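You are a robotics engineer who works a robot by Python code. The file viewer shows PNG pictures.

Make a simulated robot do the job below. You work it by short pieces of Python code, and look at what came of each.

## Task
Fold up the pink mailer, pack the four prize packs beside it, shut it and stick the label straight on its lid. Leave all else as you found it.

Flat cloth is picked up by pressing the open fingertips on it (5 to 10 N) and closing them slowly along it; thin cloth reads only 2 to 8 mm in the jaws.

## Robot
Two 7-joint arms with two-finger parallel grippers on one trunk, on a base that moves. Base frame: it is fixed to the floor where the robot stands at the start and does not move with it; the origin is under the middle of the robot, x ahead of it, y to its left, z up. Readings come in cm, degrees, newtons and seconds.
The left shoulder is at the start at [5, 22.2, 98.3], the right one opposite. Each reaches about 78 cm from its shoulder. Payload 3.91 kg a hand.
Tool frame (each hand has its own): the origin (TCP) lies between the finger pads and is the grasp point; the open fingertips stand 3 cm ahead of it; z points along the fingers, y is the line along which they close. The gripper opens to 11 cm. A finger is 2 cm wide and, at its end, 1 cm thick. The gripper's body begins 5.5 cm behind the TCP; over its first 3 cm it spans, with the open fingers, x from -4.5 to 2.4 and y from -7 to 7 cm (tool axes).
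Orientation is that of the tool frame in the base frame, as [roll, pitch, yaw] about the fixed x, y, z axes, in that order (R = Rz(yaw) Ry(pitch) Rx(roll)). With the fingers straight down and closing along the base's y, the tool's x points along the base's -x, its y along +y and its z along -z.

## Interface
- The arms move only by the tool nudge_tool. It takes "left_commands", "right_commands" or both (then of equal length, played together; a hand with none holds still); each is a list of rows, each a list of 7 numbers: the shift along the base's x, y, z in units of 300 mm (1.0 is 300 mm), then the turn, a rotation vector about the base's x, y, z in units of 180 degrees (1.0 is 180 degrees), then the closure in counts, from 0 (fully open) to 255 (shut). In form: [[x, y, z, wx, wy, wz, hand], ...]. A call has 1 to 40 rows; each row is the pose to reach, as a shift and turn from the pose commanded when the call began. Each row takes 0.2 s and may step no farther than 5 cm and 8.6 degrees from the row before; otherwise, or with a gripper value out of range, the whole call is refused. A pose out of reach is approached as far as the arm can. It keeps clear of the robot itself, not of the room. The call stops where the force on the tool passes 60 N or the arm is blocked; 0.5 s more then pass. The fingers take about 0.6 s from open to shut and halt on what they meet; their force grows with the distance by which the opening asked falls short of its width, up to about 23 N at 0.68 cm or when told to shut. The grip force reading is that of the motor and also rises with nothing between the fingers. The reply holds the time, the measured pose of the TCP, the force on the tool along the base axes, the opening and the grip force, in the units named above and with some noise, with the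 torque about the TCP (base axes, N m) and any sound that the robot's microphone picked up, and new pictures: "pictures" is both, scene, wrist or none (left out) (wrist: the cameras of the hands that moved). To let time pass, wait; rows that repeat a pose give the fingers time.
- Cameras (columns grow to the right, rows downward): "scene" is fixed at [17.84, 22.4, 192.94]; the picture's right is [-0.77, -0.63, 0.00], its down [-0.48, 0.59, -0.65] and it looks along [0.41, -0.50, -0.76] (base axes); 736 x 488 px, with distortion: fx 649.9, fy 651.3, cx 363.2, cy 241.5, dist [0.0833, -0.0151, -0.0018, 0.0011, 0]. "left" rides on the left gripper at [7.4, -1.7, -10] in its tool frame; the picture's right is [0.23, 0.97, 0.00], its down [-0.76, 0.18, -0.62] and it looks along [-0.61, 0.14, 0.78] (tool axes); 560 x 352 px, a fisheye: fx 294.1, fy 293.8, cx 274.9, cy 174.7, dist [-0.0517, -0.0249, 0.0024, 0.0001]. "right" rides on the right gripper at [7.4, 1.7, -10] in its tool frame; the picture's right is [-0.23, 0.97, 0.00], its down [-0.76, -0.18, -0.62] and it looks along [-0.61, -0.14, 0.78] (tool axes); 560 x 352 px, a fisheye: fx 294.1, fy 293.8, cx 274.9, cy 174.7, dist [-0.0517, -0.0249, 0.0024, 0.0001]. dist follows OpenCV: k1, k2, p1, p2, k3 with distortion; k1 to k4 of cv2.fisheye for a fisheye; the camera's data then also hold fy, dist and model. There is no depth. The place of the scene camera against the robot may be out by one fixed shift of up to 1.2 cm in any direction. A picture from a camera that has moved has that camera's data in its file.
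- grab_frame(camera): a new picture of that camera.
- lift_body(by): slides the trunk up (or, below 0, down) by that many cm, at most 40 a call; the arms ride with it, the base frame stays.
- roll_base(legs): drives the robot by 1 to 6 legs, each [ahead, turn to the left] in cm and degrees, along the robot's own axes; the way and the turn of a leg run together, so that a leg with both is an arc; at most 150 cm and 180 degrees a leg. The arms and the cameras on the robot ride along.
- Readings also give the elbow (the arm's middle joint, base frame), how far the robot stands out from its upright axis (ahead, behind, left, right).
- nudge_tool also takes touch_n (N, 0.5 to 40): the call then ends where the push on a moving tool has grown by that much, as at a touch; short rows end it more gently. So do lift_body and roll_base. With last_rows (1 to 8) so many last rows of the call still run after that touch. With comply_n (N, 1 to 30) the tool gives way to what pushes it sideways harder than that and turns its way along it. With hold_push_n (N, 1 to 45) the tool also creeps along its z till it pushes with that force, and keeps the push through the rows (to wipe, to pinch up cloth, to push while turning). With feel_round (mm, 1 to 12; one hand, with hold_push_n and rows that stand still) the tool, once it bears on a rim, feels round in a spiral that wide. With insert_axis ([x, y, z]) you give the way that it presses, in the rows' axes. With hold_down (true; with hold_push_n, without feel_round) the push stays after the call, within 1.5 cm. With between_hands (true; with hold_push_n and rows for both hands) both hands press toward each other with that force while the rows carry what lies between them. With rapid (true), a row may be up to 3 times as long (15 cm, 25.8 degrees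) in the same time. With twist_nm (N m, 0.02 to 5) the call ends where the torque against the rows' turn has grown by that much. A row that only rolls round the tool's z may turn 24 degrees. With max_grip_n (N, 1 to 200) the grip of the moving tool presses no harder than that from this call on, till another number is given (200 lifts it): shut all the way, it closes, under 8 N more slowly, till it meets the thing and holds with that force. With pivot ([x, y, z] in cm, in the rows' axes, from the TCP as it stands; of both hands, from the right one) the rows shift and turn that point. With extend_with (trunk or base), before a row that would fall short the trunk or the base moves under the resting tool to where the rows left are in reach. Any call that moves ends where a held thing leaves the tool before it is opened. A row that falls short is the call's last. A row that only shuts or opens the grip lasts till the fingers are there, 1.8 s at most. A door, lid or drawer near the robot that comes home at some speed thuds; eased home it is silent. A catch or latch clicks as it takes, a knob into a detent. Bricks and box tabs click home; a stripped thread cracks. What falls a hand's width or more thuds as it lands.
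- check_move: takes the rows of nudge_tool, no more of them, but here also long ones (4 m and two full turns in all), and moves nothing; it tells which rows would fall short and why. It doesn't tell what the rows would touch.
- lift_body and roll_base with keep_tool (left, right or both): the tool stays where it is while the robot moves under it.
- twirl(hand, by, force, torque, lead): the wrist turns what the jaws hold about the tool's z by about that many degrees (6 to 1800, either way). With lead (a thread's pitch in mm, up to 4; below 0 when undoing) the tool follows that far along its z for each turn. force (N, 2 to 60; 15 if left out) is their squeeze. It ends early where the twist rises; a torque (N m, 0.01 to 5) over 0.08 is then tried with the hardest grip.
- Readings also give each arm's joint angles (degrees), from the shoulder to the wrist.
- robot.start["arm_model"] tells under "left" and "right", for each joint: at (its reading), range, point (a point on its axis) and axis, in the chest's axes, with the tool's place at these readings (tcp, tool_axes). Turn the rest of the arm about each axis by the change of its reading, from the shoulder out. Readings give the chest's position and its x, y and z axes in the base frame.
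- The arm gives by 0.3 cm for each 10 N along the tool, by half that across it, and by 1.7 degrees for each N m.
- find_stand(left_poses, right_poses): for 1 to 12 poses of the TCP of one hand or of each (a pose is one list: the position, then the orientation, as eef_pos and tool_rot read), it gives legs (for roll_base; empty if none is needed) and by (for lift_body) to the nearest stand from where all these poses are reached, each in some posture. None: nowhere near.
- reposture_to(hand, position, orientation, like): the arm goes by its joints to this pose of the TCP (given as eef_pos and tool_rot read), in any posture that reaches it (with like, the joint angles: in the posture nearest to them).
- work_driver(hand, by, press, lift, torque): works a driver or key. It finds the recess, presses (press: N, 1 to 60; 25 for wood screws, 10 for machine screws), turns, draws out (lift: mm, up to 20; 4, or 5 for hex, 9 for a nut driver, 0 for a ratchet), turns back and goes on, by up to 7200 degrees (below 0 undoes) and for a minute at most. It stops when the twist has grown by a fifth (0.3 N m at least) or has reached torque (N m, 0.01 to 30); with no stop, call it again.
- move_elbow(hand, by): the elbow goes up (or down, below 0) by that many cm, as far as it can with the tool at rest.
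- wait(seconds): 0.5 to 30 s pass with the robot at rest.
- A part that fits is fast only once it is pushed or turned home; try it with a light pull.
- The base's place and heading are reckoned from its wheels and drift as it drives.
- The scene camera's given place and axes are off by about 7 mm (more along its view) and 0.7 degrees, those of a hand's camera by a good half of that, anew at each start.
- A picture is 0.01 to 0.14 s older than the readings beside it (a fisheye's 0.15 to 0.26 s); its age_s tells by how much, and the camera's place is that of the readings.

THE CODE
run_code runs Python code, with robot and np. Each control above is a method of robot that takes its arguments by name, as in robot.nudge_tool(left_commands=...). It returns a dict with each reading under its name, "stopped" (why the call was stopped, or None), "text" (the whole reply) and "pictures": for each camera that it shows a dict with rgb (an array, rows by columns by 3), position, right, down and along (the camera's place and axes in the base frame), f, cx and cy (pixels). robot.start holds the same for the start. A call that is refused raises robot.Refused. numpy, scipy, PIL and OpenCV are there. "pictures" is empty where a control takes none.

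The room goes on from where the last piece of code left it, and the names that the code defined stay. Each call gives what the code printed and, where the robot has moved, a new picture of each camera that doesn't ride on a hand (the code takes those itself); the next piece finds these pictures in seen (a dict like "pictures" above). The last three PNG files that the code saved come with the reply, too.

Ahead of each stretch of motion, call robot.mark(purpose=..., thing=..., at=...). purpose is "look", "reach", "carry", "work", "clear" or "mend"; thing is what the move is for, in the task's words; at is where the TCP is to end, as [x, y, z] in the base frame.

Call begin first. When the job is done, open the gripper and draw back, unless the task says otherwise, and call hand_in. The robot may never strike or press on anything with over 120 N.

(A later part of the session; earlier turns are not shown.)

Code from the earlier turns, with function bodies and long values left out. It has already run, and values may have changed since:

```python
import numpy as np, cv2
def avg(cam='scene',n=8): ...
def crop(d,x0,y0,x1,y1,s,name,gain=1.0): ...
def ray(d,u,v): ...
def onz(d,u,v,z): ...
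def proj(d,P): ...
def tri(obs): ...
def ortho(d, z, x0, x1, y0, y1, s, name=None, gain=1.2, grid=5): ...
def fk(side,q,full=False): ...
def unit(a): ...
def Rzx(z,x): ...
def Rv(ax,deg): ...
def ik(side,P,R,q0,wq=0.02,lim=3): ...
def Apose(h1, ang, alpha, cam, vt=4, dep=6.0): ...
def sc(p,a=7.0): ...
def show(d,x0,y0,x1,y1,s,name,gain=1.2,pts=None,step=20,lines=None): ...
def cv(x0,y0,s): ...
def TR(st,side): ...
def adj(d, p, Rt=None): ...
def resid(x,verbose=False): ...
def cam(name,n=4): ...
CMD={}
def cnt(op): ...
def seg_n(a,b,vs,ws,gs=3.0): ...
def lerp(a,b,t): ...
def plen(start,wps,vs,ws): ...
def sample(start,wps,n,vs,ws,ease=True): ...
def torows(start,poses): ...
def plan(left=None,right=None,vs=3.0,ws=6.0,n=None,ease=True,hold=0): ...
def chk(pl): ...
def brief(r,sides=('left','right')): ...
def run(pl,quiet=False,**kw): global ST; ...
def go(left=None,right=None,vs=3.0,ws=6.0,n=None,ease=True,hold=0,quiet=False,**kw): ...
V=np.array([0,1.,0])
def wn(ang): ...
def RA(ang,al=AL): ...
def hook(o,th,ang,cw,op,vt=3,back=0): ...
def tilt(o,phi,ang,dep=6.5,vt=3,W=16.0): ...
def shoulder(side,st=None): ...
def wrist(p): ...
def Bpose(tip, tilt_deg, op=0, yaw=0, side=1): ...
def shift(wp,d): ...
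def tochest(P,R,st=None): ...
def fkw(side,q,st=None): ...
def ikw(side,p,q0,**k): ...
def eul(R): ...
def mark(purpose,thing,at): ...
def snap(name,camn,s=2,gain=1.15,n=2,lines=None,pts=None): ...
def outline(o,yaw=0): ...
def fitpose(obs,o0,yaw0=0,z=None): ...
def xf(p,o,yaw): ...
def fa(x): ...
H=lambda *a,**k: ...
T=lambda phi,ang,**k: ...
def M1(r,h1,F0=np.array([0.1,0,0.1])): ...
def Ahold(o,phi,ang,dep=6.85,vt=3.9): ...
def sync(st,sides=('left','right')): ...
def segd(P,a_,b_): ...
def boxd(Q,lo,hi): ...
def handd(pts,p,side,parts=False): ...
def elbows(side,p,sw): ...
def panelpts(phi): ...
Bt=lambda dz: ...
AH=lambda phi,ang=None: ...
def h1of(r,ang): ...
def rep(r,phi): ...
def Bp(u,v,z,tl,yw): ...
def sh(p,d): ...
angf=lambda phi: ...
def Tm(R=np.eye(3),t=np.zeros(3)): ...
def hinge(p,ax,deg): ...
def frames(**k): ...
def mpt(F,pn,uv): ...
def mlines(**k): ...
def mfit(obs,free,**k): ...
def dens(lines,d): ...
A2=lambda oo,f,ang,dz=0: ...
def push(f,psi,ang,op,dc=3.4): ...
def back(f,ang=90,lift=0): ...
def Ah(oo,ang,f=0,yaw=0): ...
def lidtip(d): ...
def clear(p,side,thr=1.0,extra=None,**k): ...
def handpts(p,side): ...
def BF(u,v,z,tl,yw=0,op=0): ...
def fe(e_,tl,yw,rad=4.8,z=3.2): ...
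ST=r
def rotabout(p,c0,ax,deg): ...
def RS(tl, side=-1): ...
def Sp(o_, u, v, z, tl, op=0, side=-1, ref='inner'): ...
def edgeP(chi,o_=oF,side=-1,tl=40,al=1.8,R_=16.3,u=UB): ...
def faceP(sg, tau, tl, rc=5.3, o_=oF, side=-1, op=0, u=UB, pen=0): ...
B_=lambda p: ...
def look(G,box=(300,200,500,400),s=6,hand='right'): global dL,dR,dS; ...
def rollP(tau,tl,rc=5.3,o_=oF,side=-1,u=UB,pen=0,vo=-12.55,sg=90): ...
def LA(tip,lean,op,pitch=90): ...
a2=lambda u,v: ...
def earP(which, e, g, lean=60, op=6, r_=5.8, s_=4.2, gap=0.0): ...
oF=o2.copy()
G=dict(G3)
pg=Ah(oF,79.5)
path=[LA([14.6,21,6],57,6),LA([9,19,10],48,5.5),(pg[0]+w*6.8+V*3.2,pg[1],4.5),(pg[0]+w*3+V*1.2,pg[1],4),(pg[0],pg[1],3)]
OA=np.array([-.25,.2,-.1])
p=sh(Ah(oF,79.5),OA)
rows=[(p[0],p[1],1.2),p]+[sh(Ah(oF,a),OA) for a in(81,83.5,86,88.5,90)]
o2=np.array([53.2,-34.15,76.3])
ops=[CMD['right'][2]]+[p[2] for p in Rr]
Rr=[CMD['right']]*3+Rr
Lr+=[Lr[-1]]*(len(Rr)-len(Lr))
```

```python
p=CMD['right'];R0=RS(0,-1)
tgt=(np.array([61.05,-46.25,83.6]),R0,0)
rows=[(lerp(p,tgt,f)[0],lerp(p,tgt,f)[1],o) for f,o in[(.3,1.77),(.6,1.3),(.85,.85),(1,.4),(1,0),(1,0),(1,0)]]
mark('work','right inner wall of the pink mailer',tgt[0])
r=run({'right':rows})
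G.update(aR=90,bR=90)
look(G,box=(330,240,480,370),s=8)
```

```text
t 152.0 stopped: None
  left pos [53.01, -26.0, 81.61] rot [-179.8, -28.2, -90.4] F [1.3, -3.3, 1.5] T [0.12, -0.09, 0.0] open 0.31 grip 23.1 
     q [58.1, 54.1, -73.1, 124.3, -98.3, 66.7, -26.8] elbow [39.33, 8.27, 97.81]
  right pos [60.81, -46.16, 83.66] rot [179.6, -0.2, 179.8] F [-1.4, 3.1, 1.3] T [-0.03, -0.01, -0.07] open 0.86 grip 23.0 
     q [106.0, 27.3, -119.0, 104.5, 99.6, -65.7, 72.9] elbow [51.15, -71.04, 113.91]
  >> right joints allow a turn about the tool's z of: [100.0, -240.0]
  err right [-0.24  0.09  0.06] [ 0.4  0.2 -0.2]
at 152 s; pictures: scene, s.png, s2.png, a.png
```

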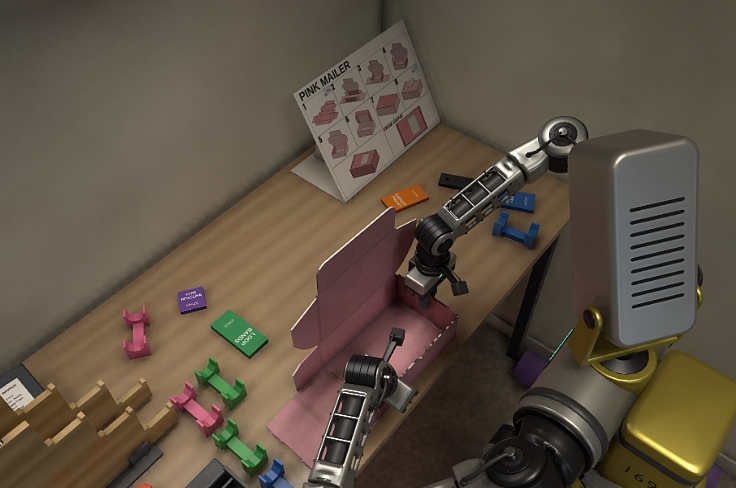

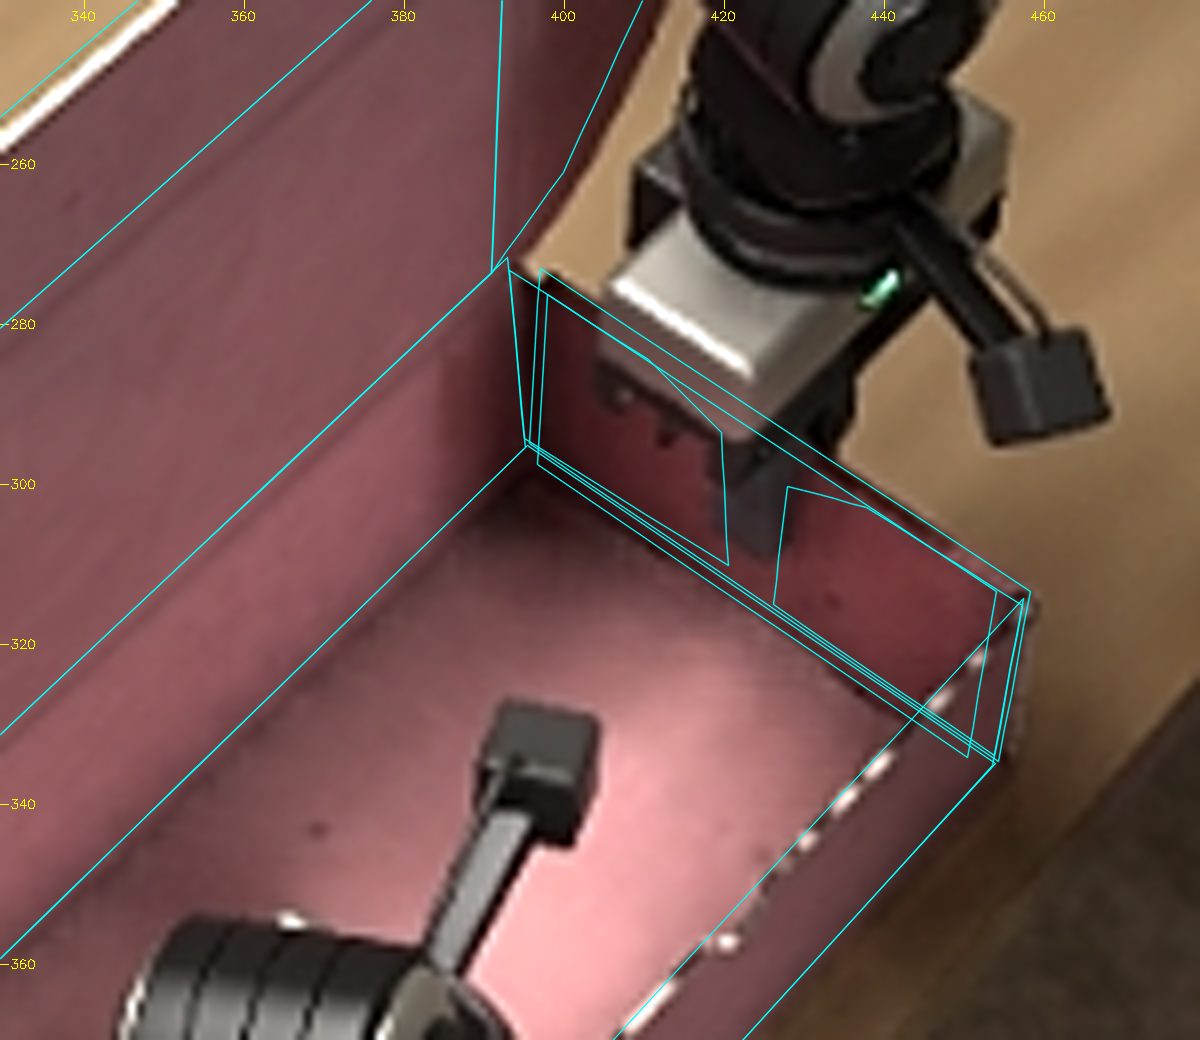

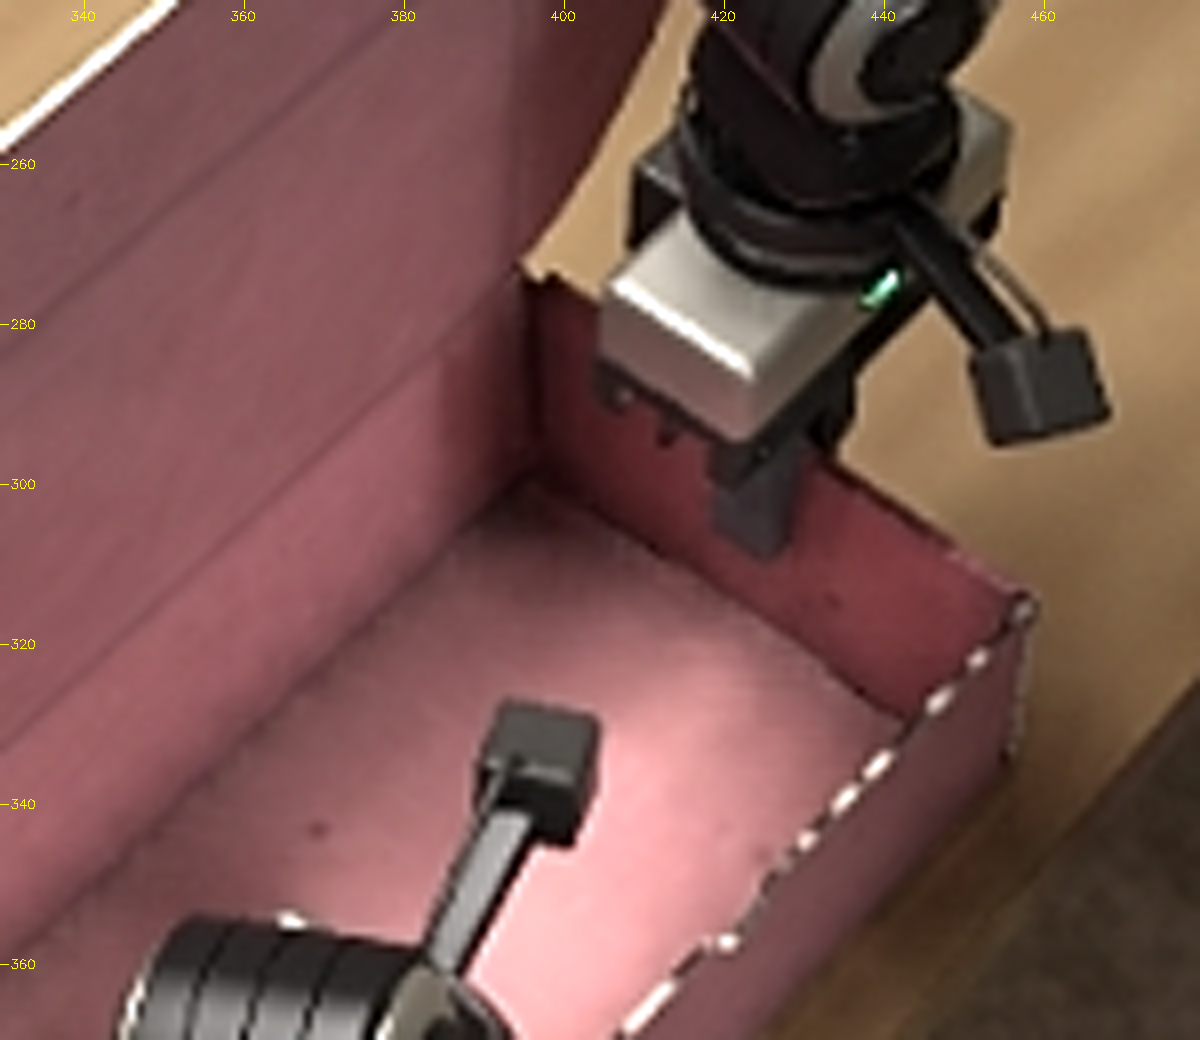

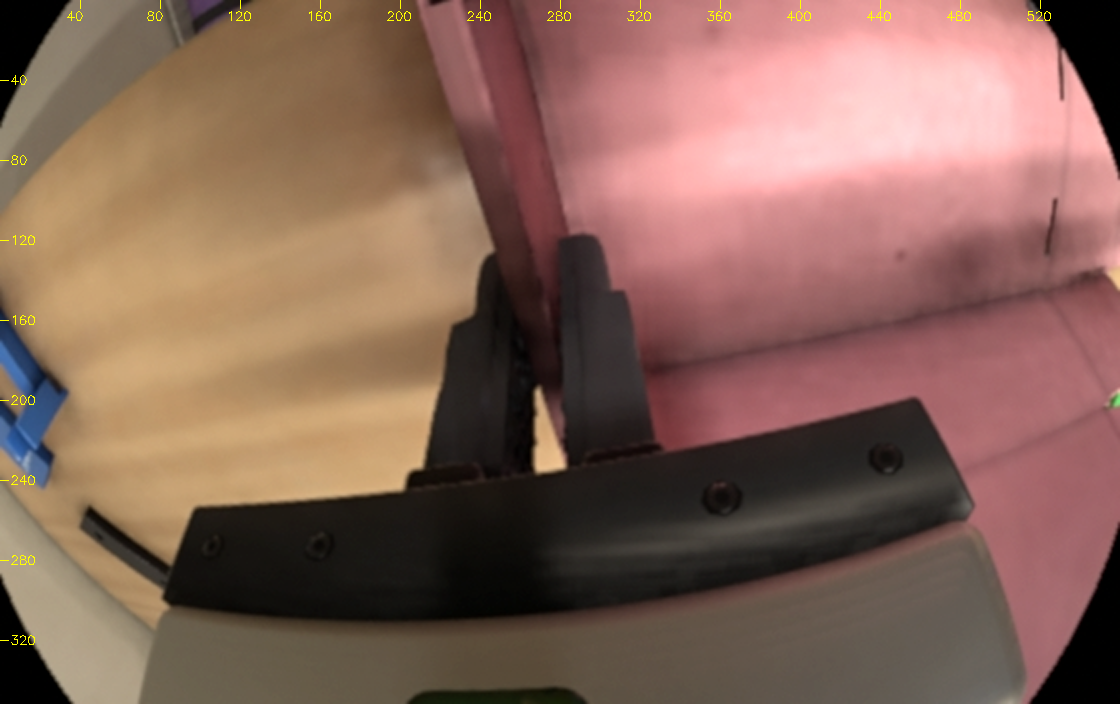

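```python
print(r['text']);print([k for k in r.keys()])
d=cam('right',8);show(d,200,0,320,140,8,'a.png',1.6)
```

```text
t: 152.0
left_eef_pos: [53.01, -26.0, 81.61]
left_tool_rot: [-179.8, -28.2, -90.4]
left_wrist_force: [1.3, -3.3, 1.5]
left_mean force: [1.35, -2.91, 0.74]
left_ft_torque: [0.12, -0.09, 0.0]
left_opening: 0.31
left_gripper_force: 23.1
left_joint angles: [58.1, 54.1, -73.1, 124.3, -98.3, 66.7, -26.8]
left_elbow: [39.33, 8.27, 97.81]
right_eef_pos: [60.81, -46.16, 83.66]
right_tool_rot: [179.6, -0.2, 179.8]
right_wrist_force: [-1.4, 3.1, 1.3]
right_mean force: [-1.13, 2.96, 0.42]
right_ft_torque: [-0.03, -0.01, -0.07]
right_opening: 0.86
right_gripper_force: 23.0
right_joint angles: [106.0, 27.3, -119.0, 104.5, 99.6, -65.7, 72.9]
right_elbow: [51.15, -71.04, 113.91]
right joints allow a turn about the tool's z of: [100.0, -240.0]
trunk travel left (down, up): [-31.6, 16.6]
robot x, y, heading: [19.01, -37.53, 1.3]
stands out: [46.2, 29.3, 51.7, 41.1]
chest position: [18.94, -37.38, 107.39]
chest axes: [[0.9998, 0.0216, 0.0], [-0.0216, 0.9998, 0.0], [0.0, 0.0, 1.0]]
['stopped', 'text', 't', 'left_eef_pos', 'left_tool_rot', 'left_wrist_force', 'left_mean force', 'left_ft_torque', 'left_opening', 'left_gripper_force', 'left_joint angles', 'left_elbow', 'right_eef_pos', 'right_tool_rot', 'right_wrist_force', 'right_mean force', 'right_ft_torque', 'right_opening', 'right_gripper_force', 'right_joint angles', 'right_elbow', "right joints allow a turn about the tool's z of", 'trunk travel left (down, up)', 'robot x, y, heading', 'stands out', 'chest position', 'chest axes', 'pictures']
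at 152 s; pictures: a.png
```

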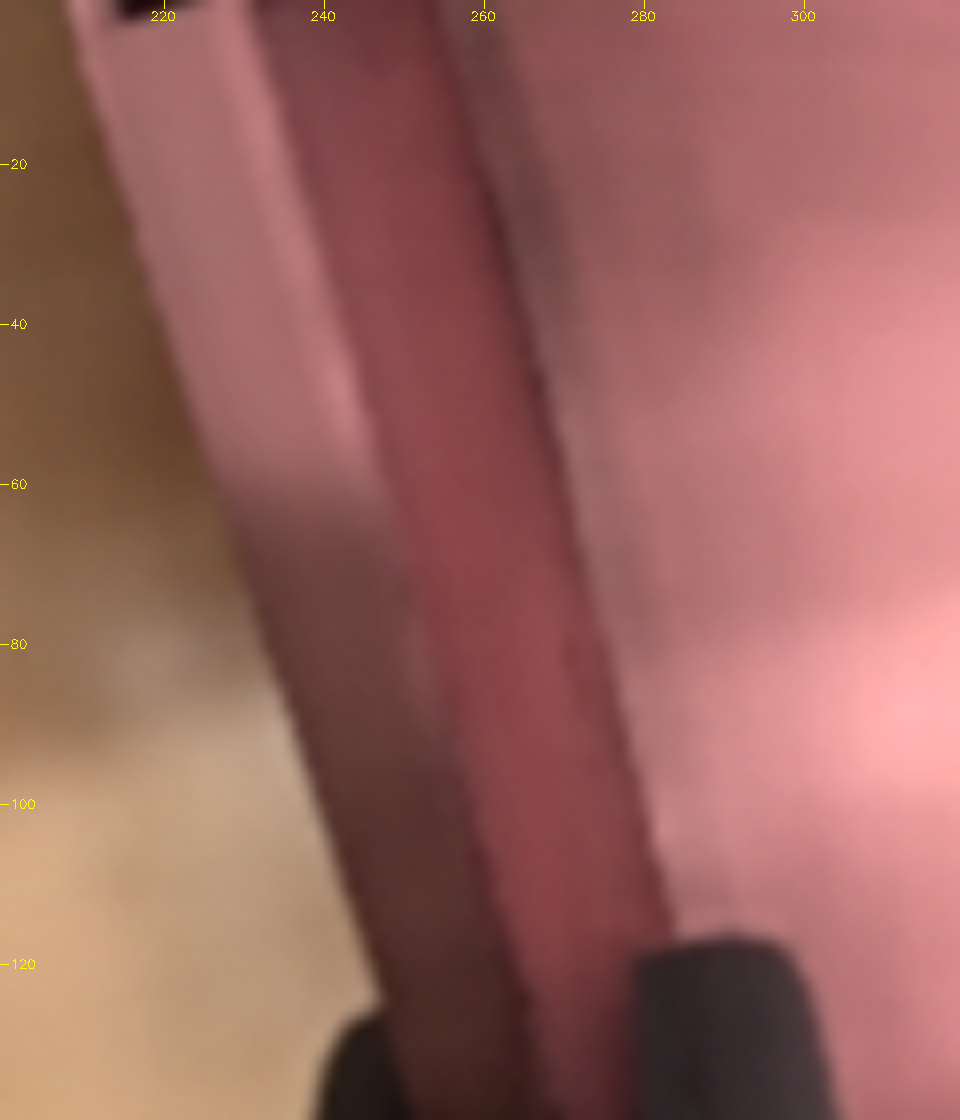

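```python
p=CMD['right']
rows=[sh(p,[0,.08,0])]+[sh(p,[0,.08,-.25*k]) for k in range(1,7)]
mark('work','right inner wall of the pink mailer',rows[-1][0])
r=run({'right':rows},max_grip_n=10,touch_n=28)
print(r['text'][-300:])
```

```text
t 154.1 stopped: None
  left pos [53.02, -26.17, 81.41] rot [-179.4, -27.9, -90.5] F [2.1, -2.2, -2.7] T [0.17, -0.32, 0.03] open 0.31 grip 23.6 
     q [58.0, 54.1, -73.2, 124.4, -98.9, 66.6, -26.6] elbow [39.5, 8.34, 97.92]
  right pos [61.09, -46.04, 82.54] rot [179.8, 0.1, 179.9] F [0.4, 0.3, 11.1] T [-0.04, 0.02, -0.03] open 0.89 grip 10.1 
     q [104.7, 26.8, -119.4, 103.7, 98.2, -65.0, 73.2] elbow [51.45, -70.73, 113.29]
  >> right joints allow a turn about the tool's z of: [110.0, -240.0]
  err right [0.04 0.13 0.44] [ 0.2 -0.1 -0.1]
ts allow a turn about the tool's z of: [110.0, -240.0]
trunk travel left (down, up): [-31.6, 16.6]
robot x, y, heading: [19.02, -37.53, 1.3]
stands out: [46.4, 29.3, 51.7, 40.8]
chest position: [18.9, -37.38, 107.39]
chest axes: [[0.9998, 0.0217, 0.0006], [-0.0217, 0.9998, 0.0], [-0.0006, 0.0, 1.0]]
at 154 s; pictures: scene
```

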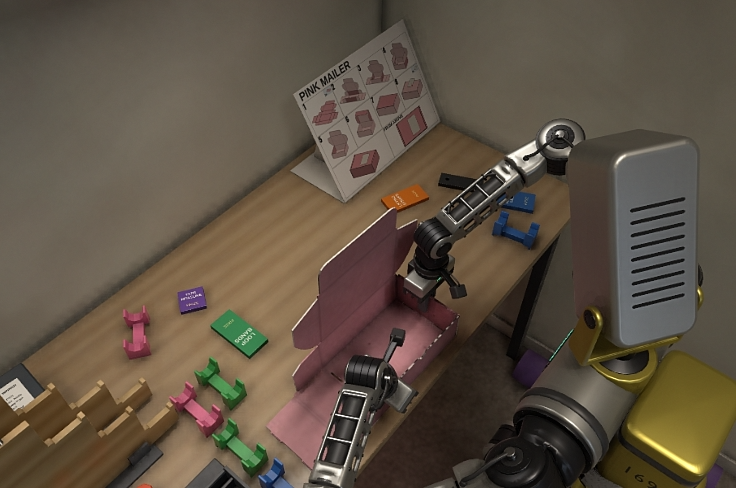

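```python
def PB(u,z,pit,v=-11.9):
    R=Rv(V,pit)@RS(0,-1);return (o2+np.array([u,v,z])-3*R[:,2],R,0)
wp=[PB(6.6,2.5,9),PB(5.4,1.9,18),PB(5.4,0.6,18)]
print(wp[-1][1][:,2],wp[-1][0],CMD['right'][0])
pl=plan(right=wp,vs=.6,ws=3,ease=False);print(len(pl['right']));chk(pl)
mark('work','top of the right wall of the pink mailer',wp[-1][0])
r=run(pl,touch_n=22)
look(G,box=(330,240,480,370),s=8)
```

```text
[-0.30901699  0.         -0.95105652] [ 59.52705098 -46.05        79.75316955] [ 61.05 -46.17  82.1 ]
9
every row is in reach
t 156.4 stopped: None
  left pos [52.84, -25.92, 81.41] rot [-179.8, -28.1, -91.0] F [-4.1, 3.5, -0.8] T [-0.07, -0.25, -0.33] open 0.31 grip 23.1 
     q [57.7, 54.5, -73.3, 124.3, -98.1, 66.6, -27.9] elbow [39.55, 8.44, 98.03]
  right pos [59.56, -46.16, 80.44] rot [179.8, -17.8, 179.1] F [0.2, -6.0, 12.8] T [0.09, -0.02, -0.31] open 0.95 grip 11.0 
     q [96.7, 24.1, -116.8, 90.6, 113.5, -74.0, 59.8] elbow [52.33, -69.4, 110.13]
  >> right joints allow a turn about the tool's z of: [130.0, -230.0]
  err right [ 0.03 -0.11  0.69] [ 0.2 -0.2 -1. ]
at 156 s; pictures: scene, s.png, s2.png, a.png
```

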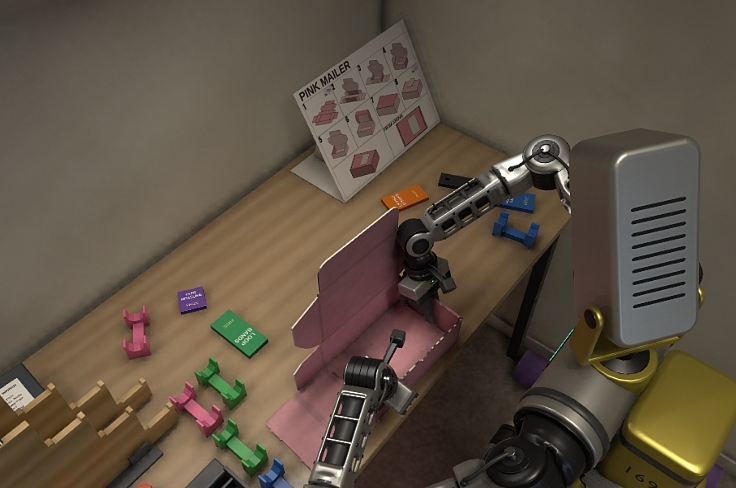

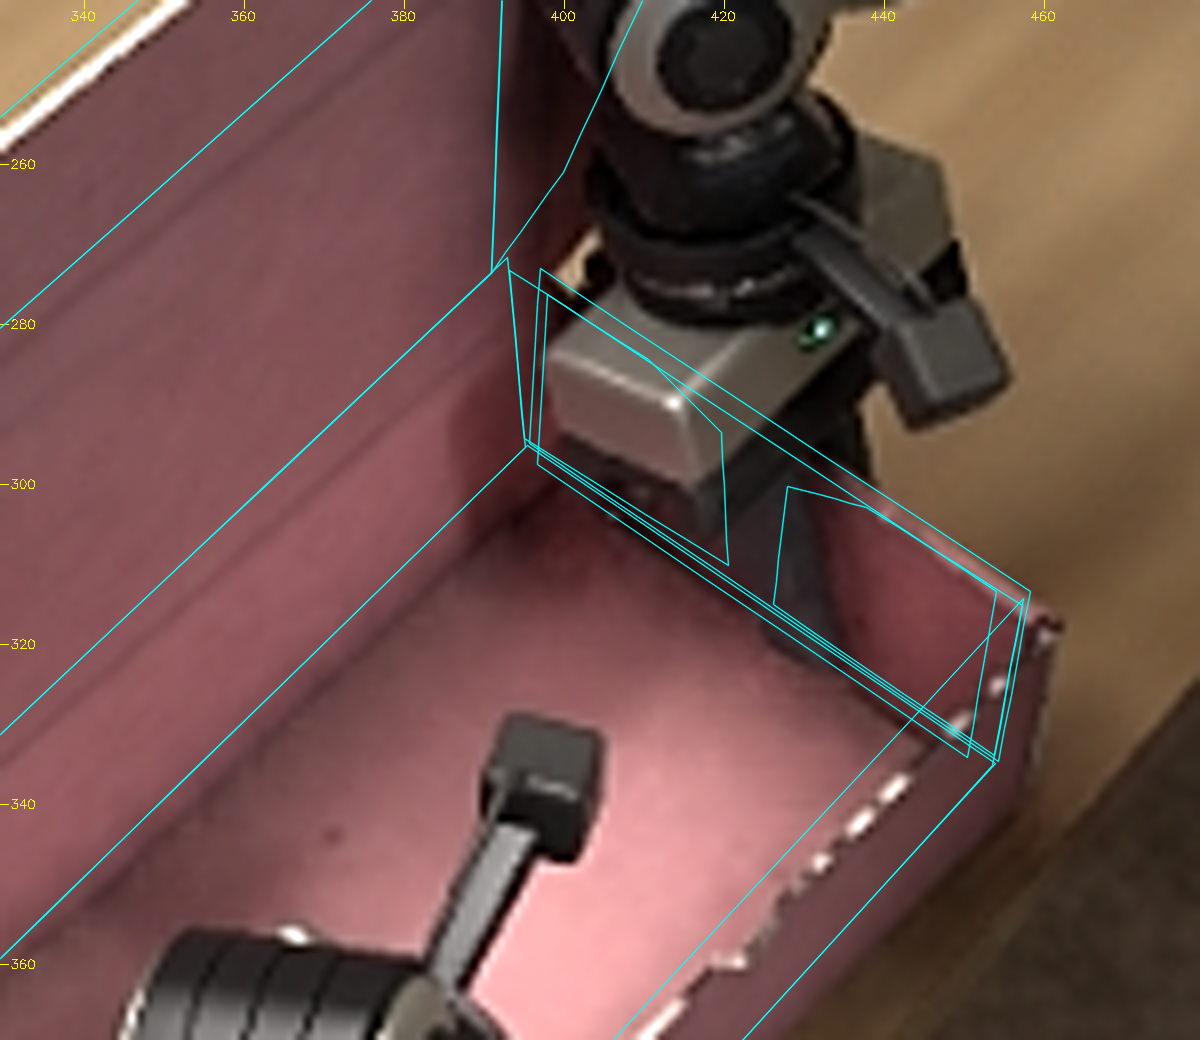

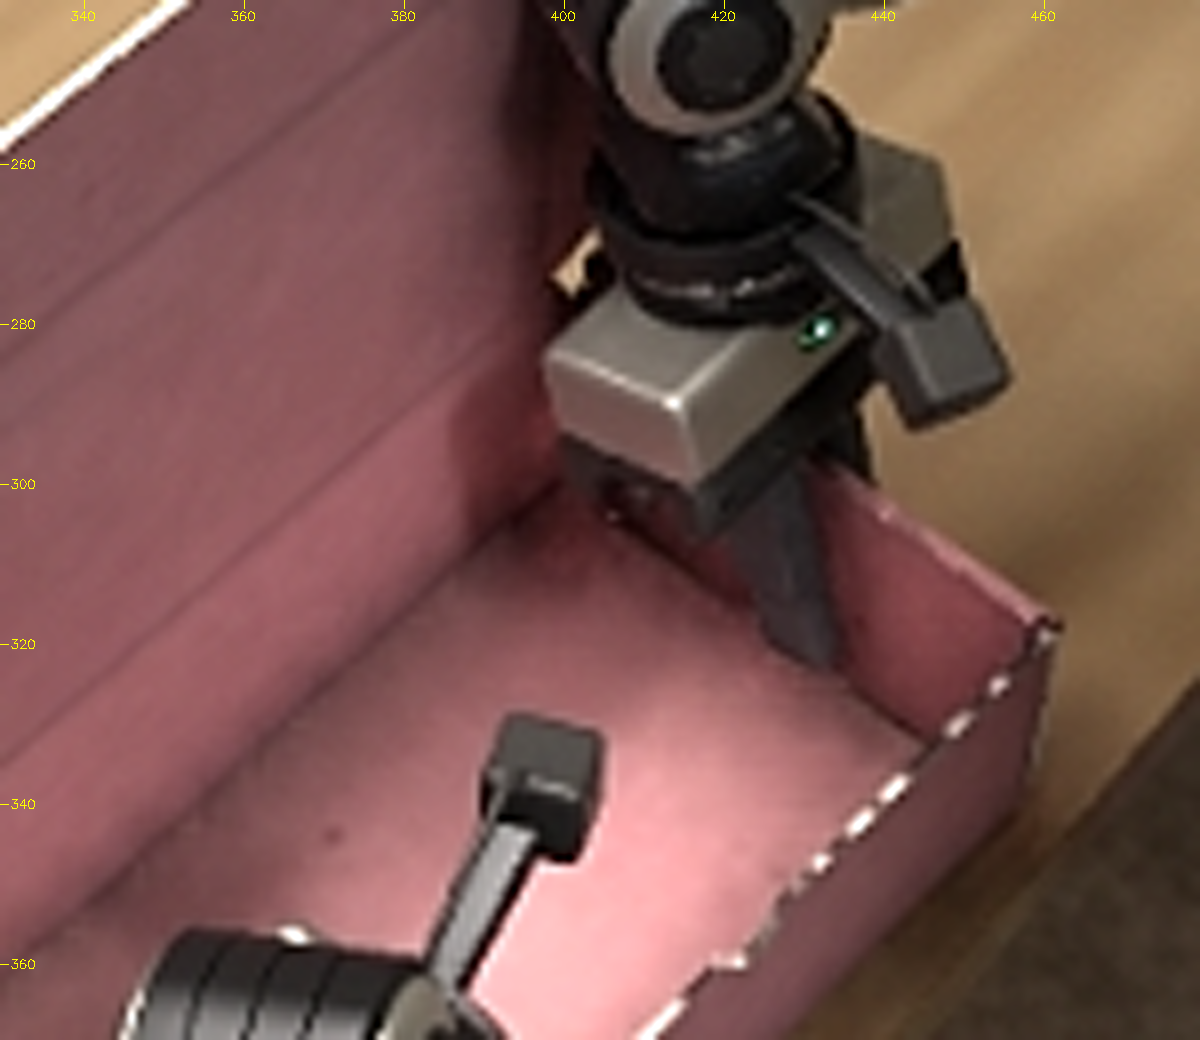

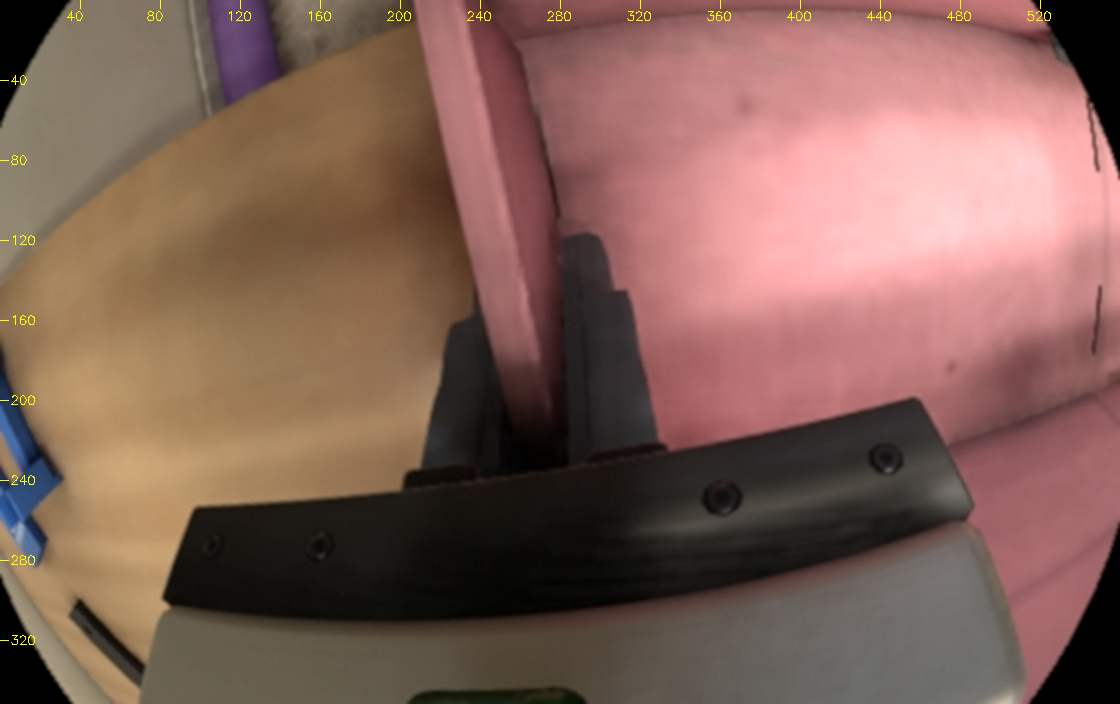

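```python
d=cam('right',10);show(d,230,0,320,130,9,'a.png',1.7)
dS=cam('scene',10);show(dS,420,290,480,350,16,'s.png',1.8)
print(r['text'])
```

```text
t: 156.4
left_eef_pos: [52.84, -25.92, 81.41]
left_tool_rot: [-179.8, -28.1, -91.0]
left_wrist_force: [-4.1, 3.5, -0.8]
left_ft_torque: [-0.07, -0.25, -0.33]
left_opening: 0.31
left_gripper_force: 23.1
left_joint angles: [57.7, 54.5, -73.3, 124.3, -98.1, 66.6, -27.9]
left_elbow: [39.55, 8.44, 98.03]
right_eef_pos: [59.56, -46.16, 80.44]
right_tool_rot: [179.8, -17.8, 179.1]
right_wrist_force: [0.2, -6.0, 12.8]
right_ft_torque: [0.09, -0.02, -0.31]
right_opening: 0.95
right_gripper_force: 11.0
right_joint angles: [96.7, 24.1, -116.8, 90.6, 113.5, -74.0, 59.8]
right_elbow: [52.33, -69.4, 110.13]
right joints allow a turn about the tool's z of: [130.0, -230.0]
trunk travel left (down, up): [-31.6, 16.6]
robot x, y, heading: [19.0, -37.53, 1.3]
stands out: [51.7, 29.3, 51.8, 39.8]
chest position: [18.79, -37.41, 107.72]
chest axes: [[0.9998, 0.0216, 0.001], [-0.0216, 0.9998, -0.0001], [-0.001, 0.0, 1.0]]
at 156 s; pictures: a.png, s.png
```

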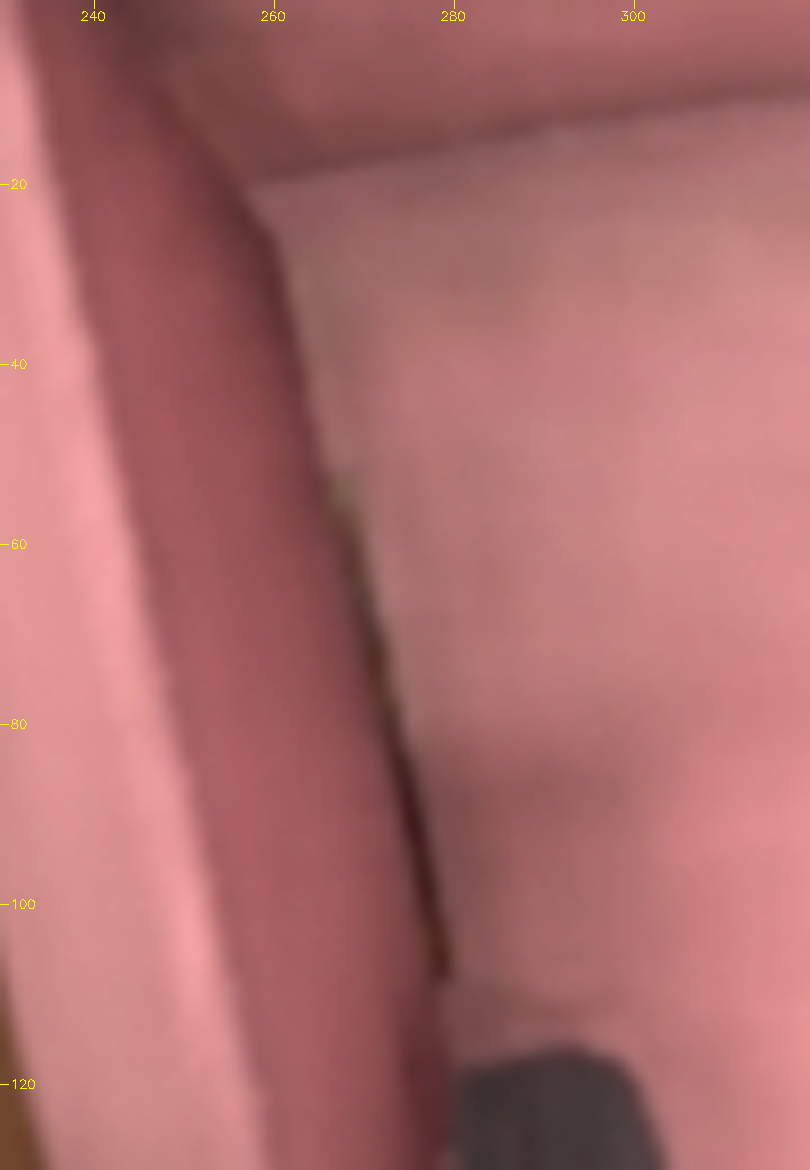

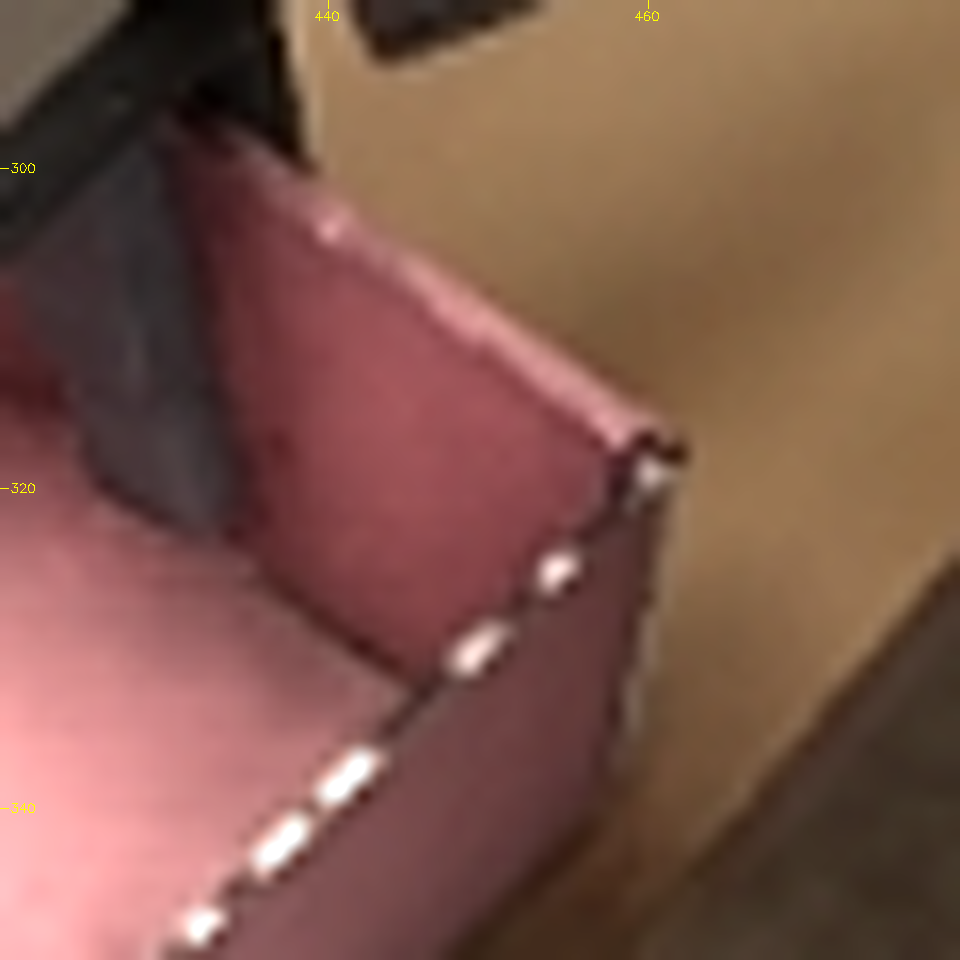

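```python
p=CMD['right']
rows=[sh(p,[.15*k,-.02*k,-.2*k]) for k in range(1,5)]
rows+=[rows[-1]]
mark('work','top of the right wall of the pink mailer',rows[-1][0])
r=run({'right':rows},touch_n=20)
d=cam('right',6);show(d,200,0,340,160,7,'a.png',1.7)
```

```text
t 157.7 stopped: None
  left pos [52.89, -25.97, 81.57] rot [-179.7, -27.9, -90.8] F [-1.4, 3.1, -1.5] T [0.12, -0.21, -0.3] open 0.3 grip 22.9 
     q [57.9, 54.2, -73.3, 124.1, -98.4, 66.7, -27.6] elbow [39.44, 8.5, 98.18]
  right pos [60.03, -46.22, 79.8] rot [179.7, -17.0, 179.8] F [-6.7, -3.8, 21.0] T [0.01, -0.59, -0.08] open 0.94 grip 11.3 
     q [96.1, 23.7, -117.0, 89.7, 112.6, -73.5, 59.1] elbow [52.57, -69.18, 109.49]
  >> right joints allow a turn about the tool's z of: [130.0, -230.0]
  err right [-0.1  -0.09  0.85] [ 0.3 -1.  -0.3]
at 158 s; pictures: scene, a.png
```

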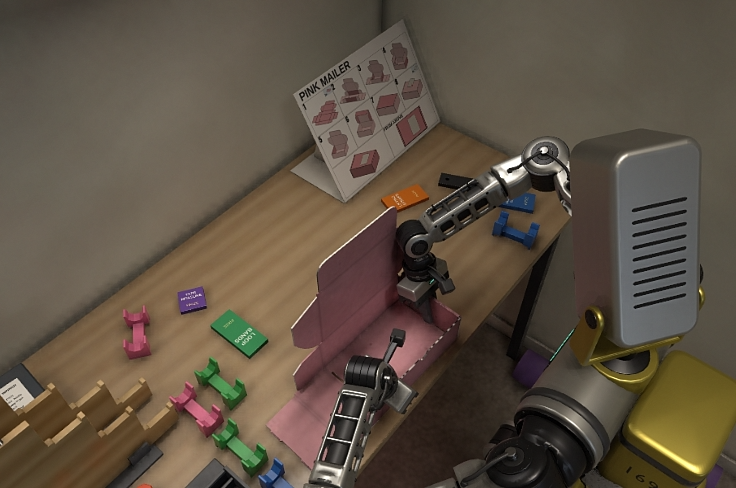

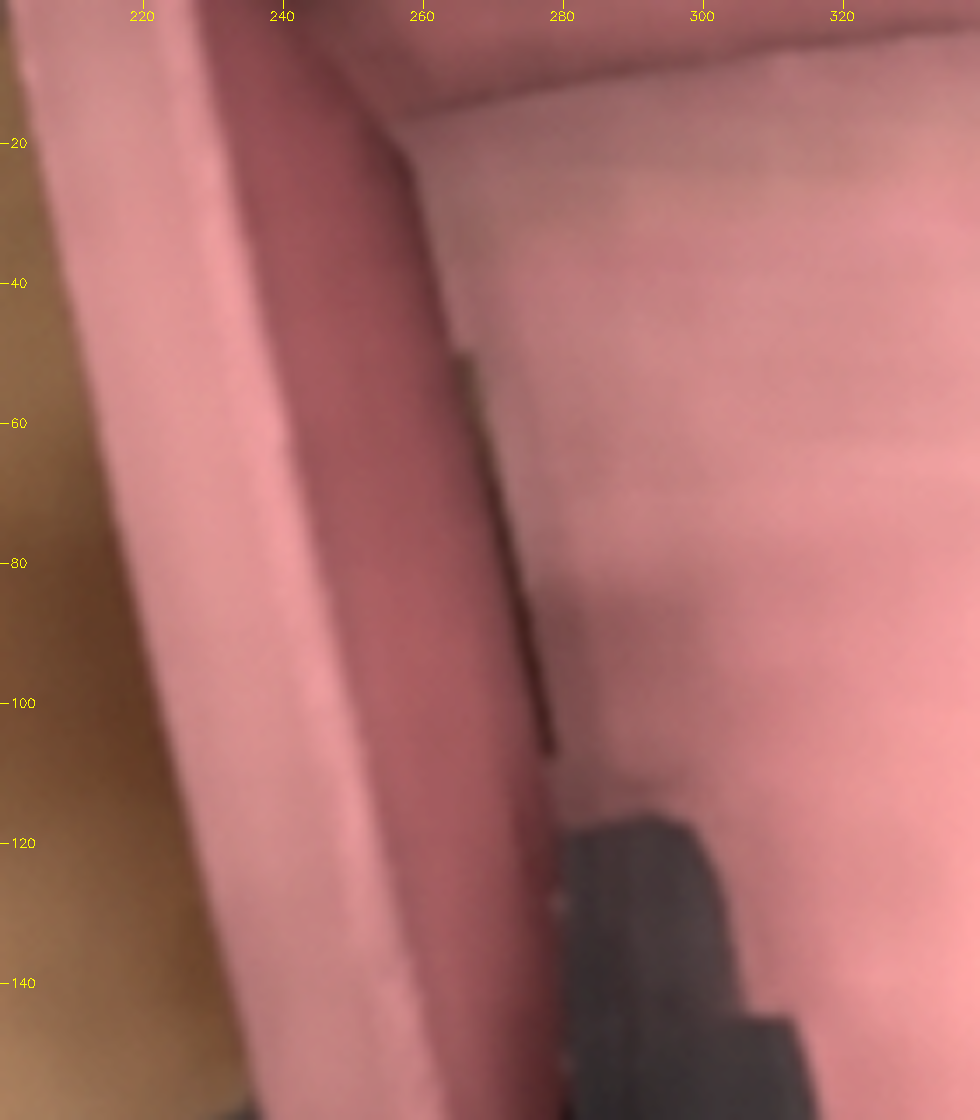

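```python
p=CMD['right']
rows=[sh(p,[-.05*k,-.01*k,-.15*k]) for k in range(1,5)]
rows+=[rows[-1]]*2
r=run({'right':rows},touch_n=20)
d=cam('right',6);show(d,200,0,340,160,7,'a.png',1.7)
G.update(yaw=-1.3,x=52.9)
dS=cam('scene',6);show(dS,250,200,490,420,5,'s.png',1.4,lines=dens(mlines(**G),dS))
```

```text
t 159.0 stopped: None
  left pos [52.9, -25.98, 81.58] rot [-179.7, -27.9, -90.8] F [-1.3, 1.7, -1.5] T [0.12, -0.12, -0.32] open 0.3 grip 23.2 
     q [57.9, 54.1, -73.3, 124.0, -98.4, 66.8, -27.6] elbow [39.44, 8.5, 98.18]
  right pos [60.14, -46.07, 79.69] rot [179.8, -15.9, 179.9] F [-3.1, -6.0, 28.9] T [-0.05, -0.99, 0.02] open 0.94 grip 11.3 
     q [96.1, 23.8, -117.1, 90.2, 111.4, -72.6, 59.7] elbow [52.57, -69.18, 109.49]
  >> right joints allow a turn about the tool's z of: [130.0, -230.0]
  err right [0.21 0.1  1.34] [ 0.2 -2.1 -0.2]
at 159 s; pictures: scene, a.png, s.png
```

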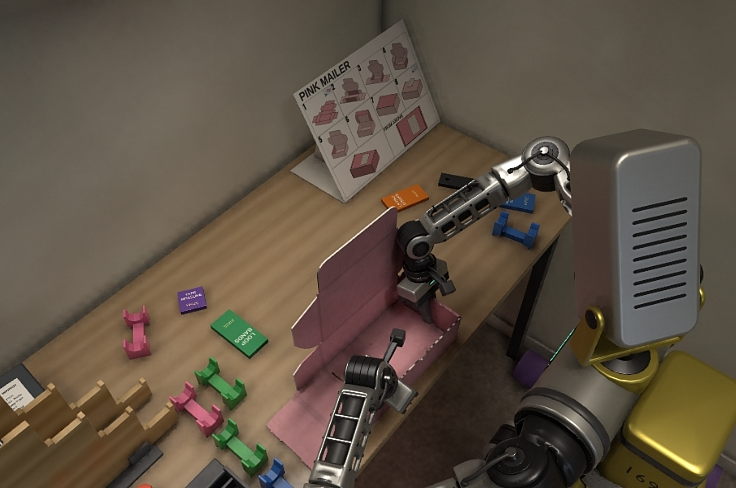

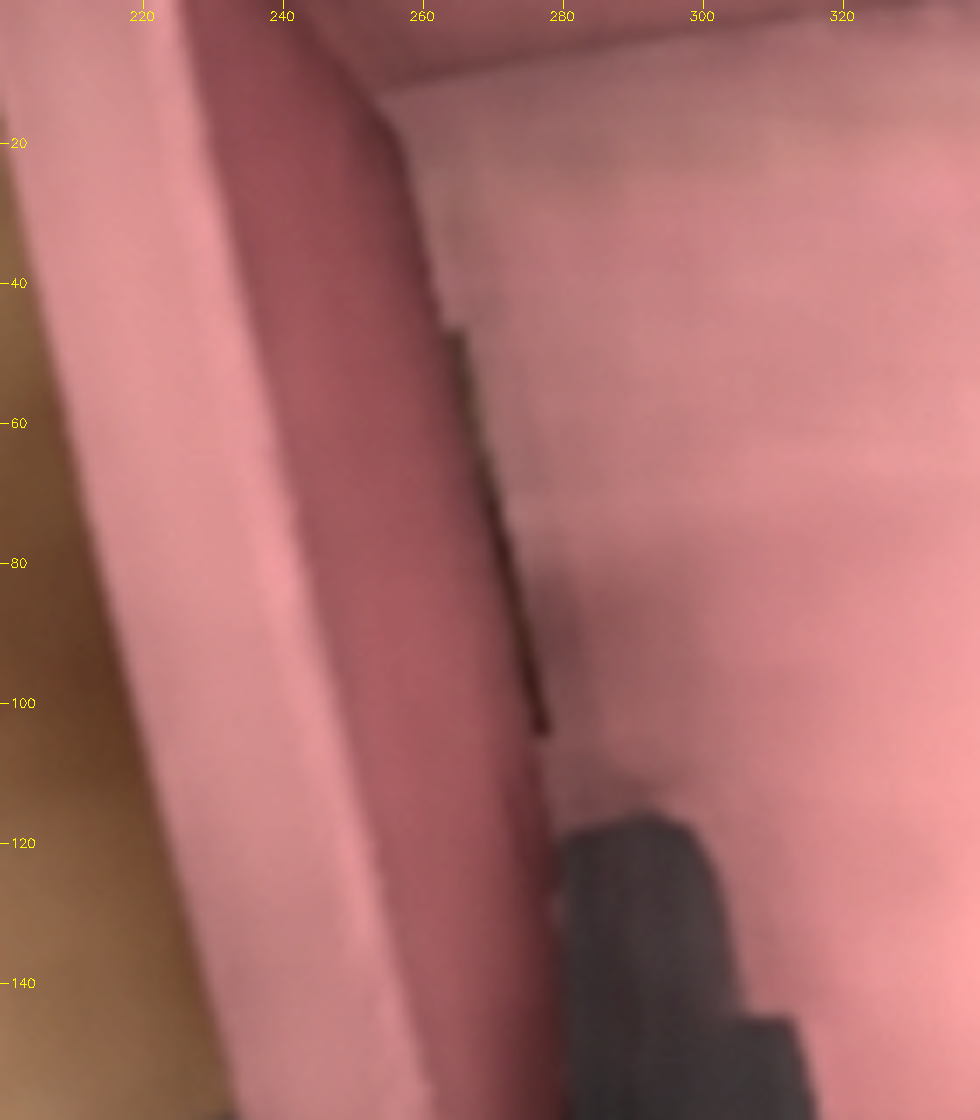

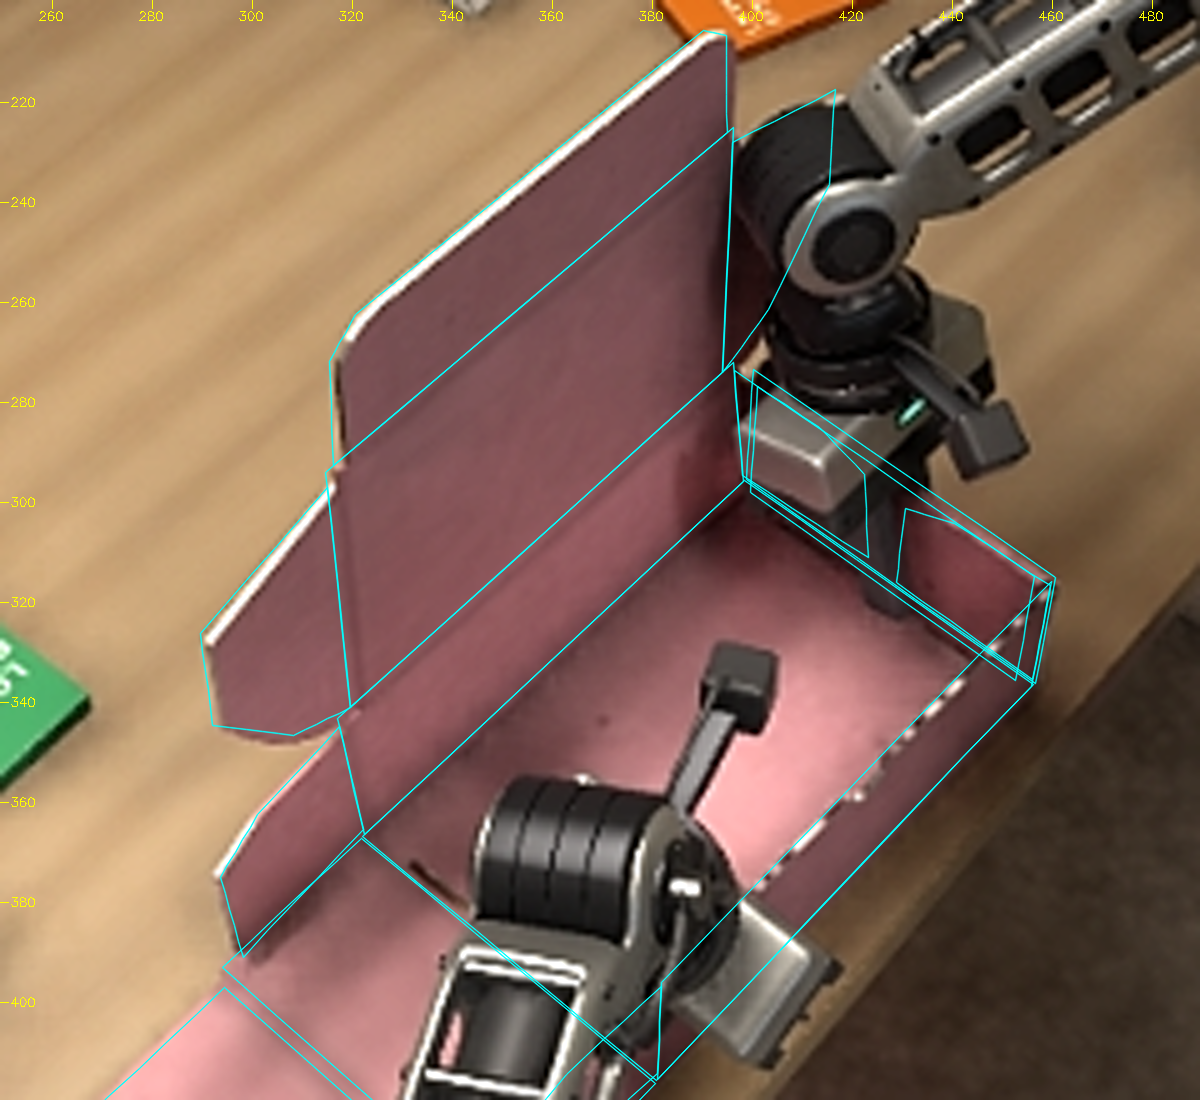

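```python
dL=cam('left',10)
F=frames(**G)
print(proj(dL,np.array([mpt(F,'base',(12.25,11.7)),mpt(F,'base',(3.9,11.7))])))
show(dL,40,100,240,220,6,'a.png',1.8)
```

```text
[[ 72.11876299 167.88171868]
 [185.73888895 194.1189519 ]]
at 159 s; pictures: a.png
```

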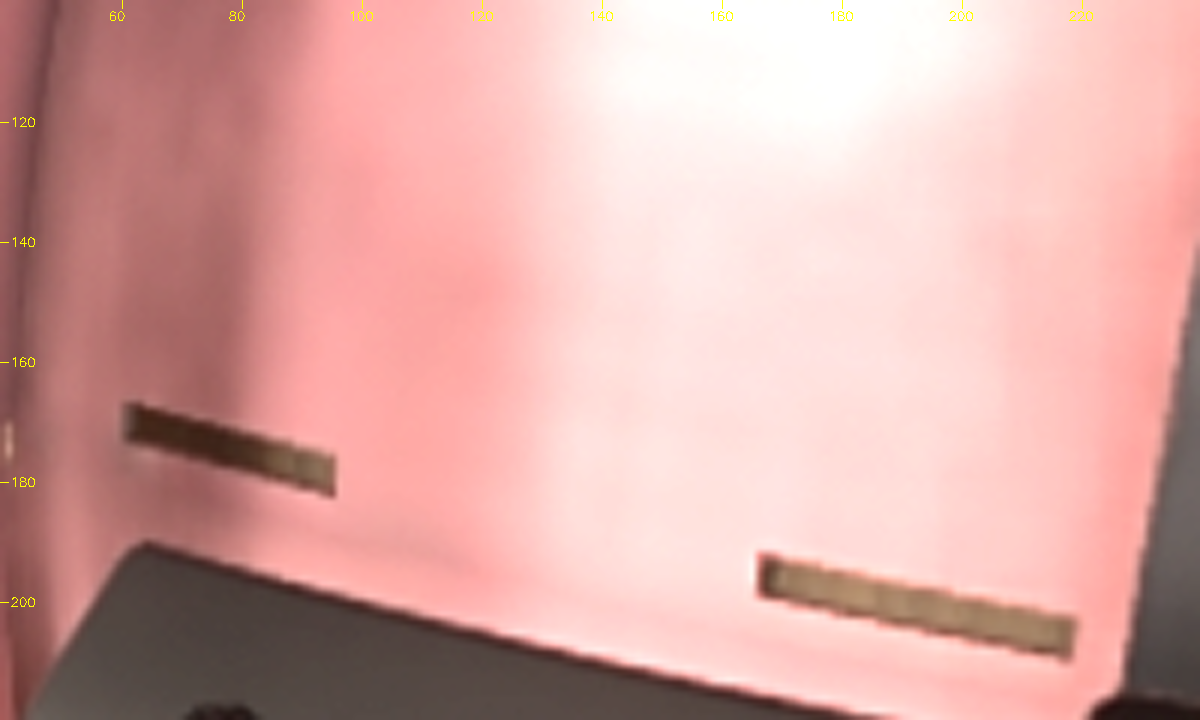

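```python
c=cv(40,100,6)
for nm,pts in {'front':[(758,551),(1077,617),(1072,662),(756,596)],'back':[(124,401),(335,455),(335,497),(122,440)]}.items():
    print(nm,[onz(dL,c(*p),76.45).round(2).tolist() if np.ndim(onz(dL,c(*p),76.45))==1 else onz(dL,c(*p),76.45) for p in pts]) if 0 else None
```

```text
at 159 s; pictures: none, as the robot has not moved
```

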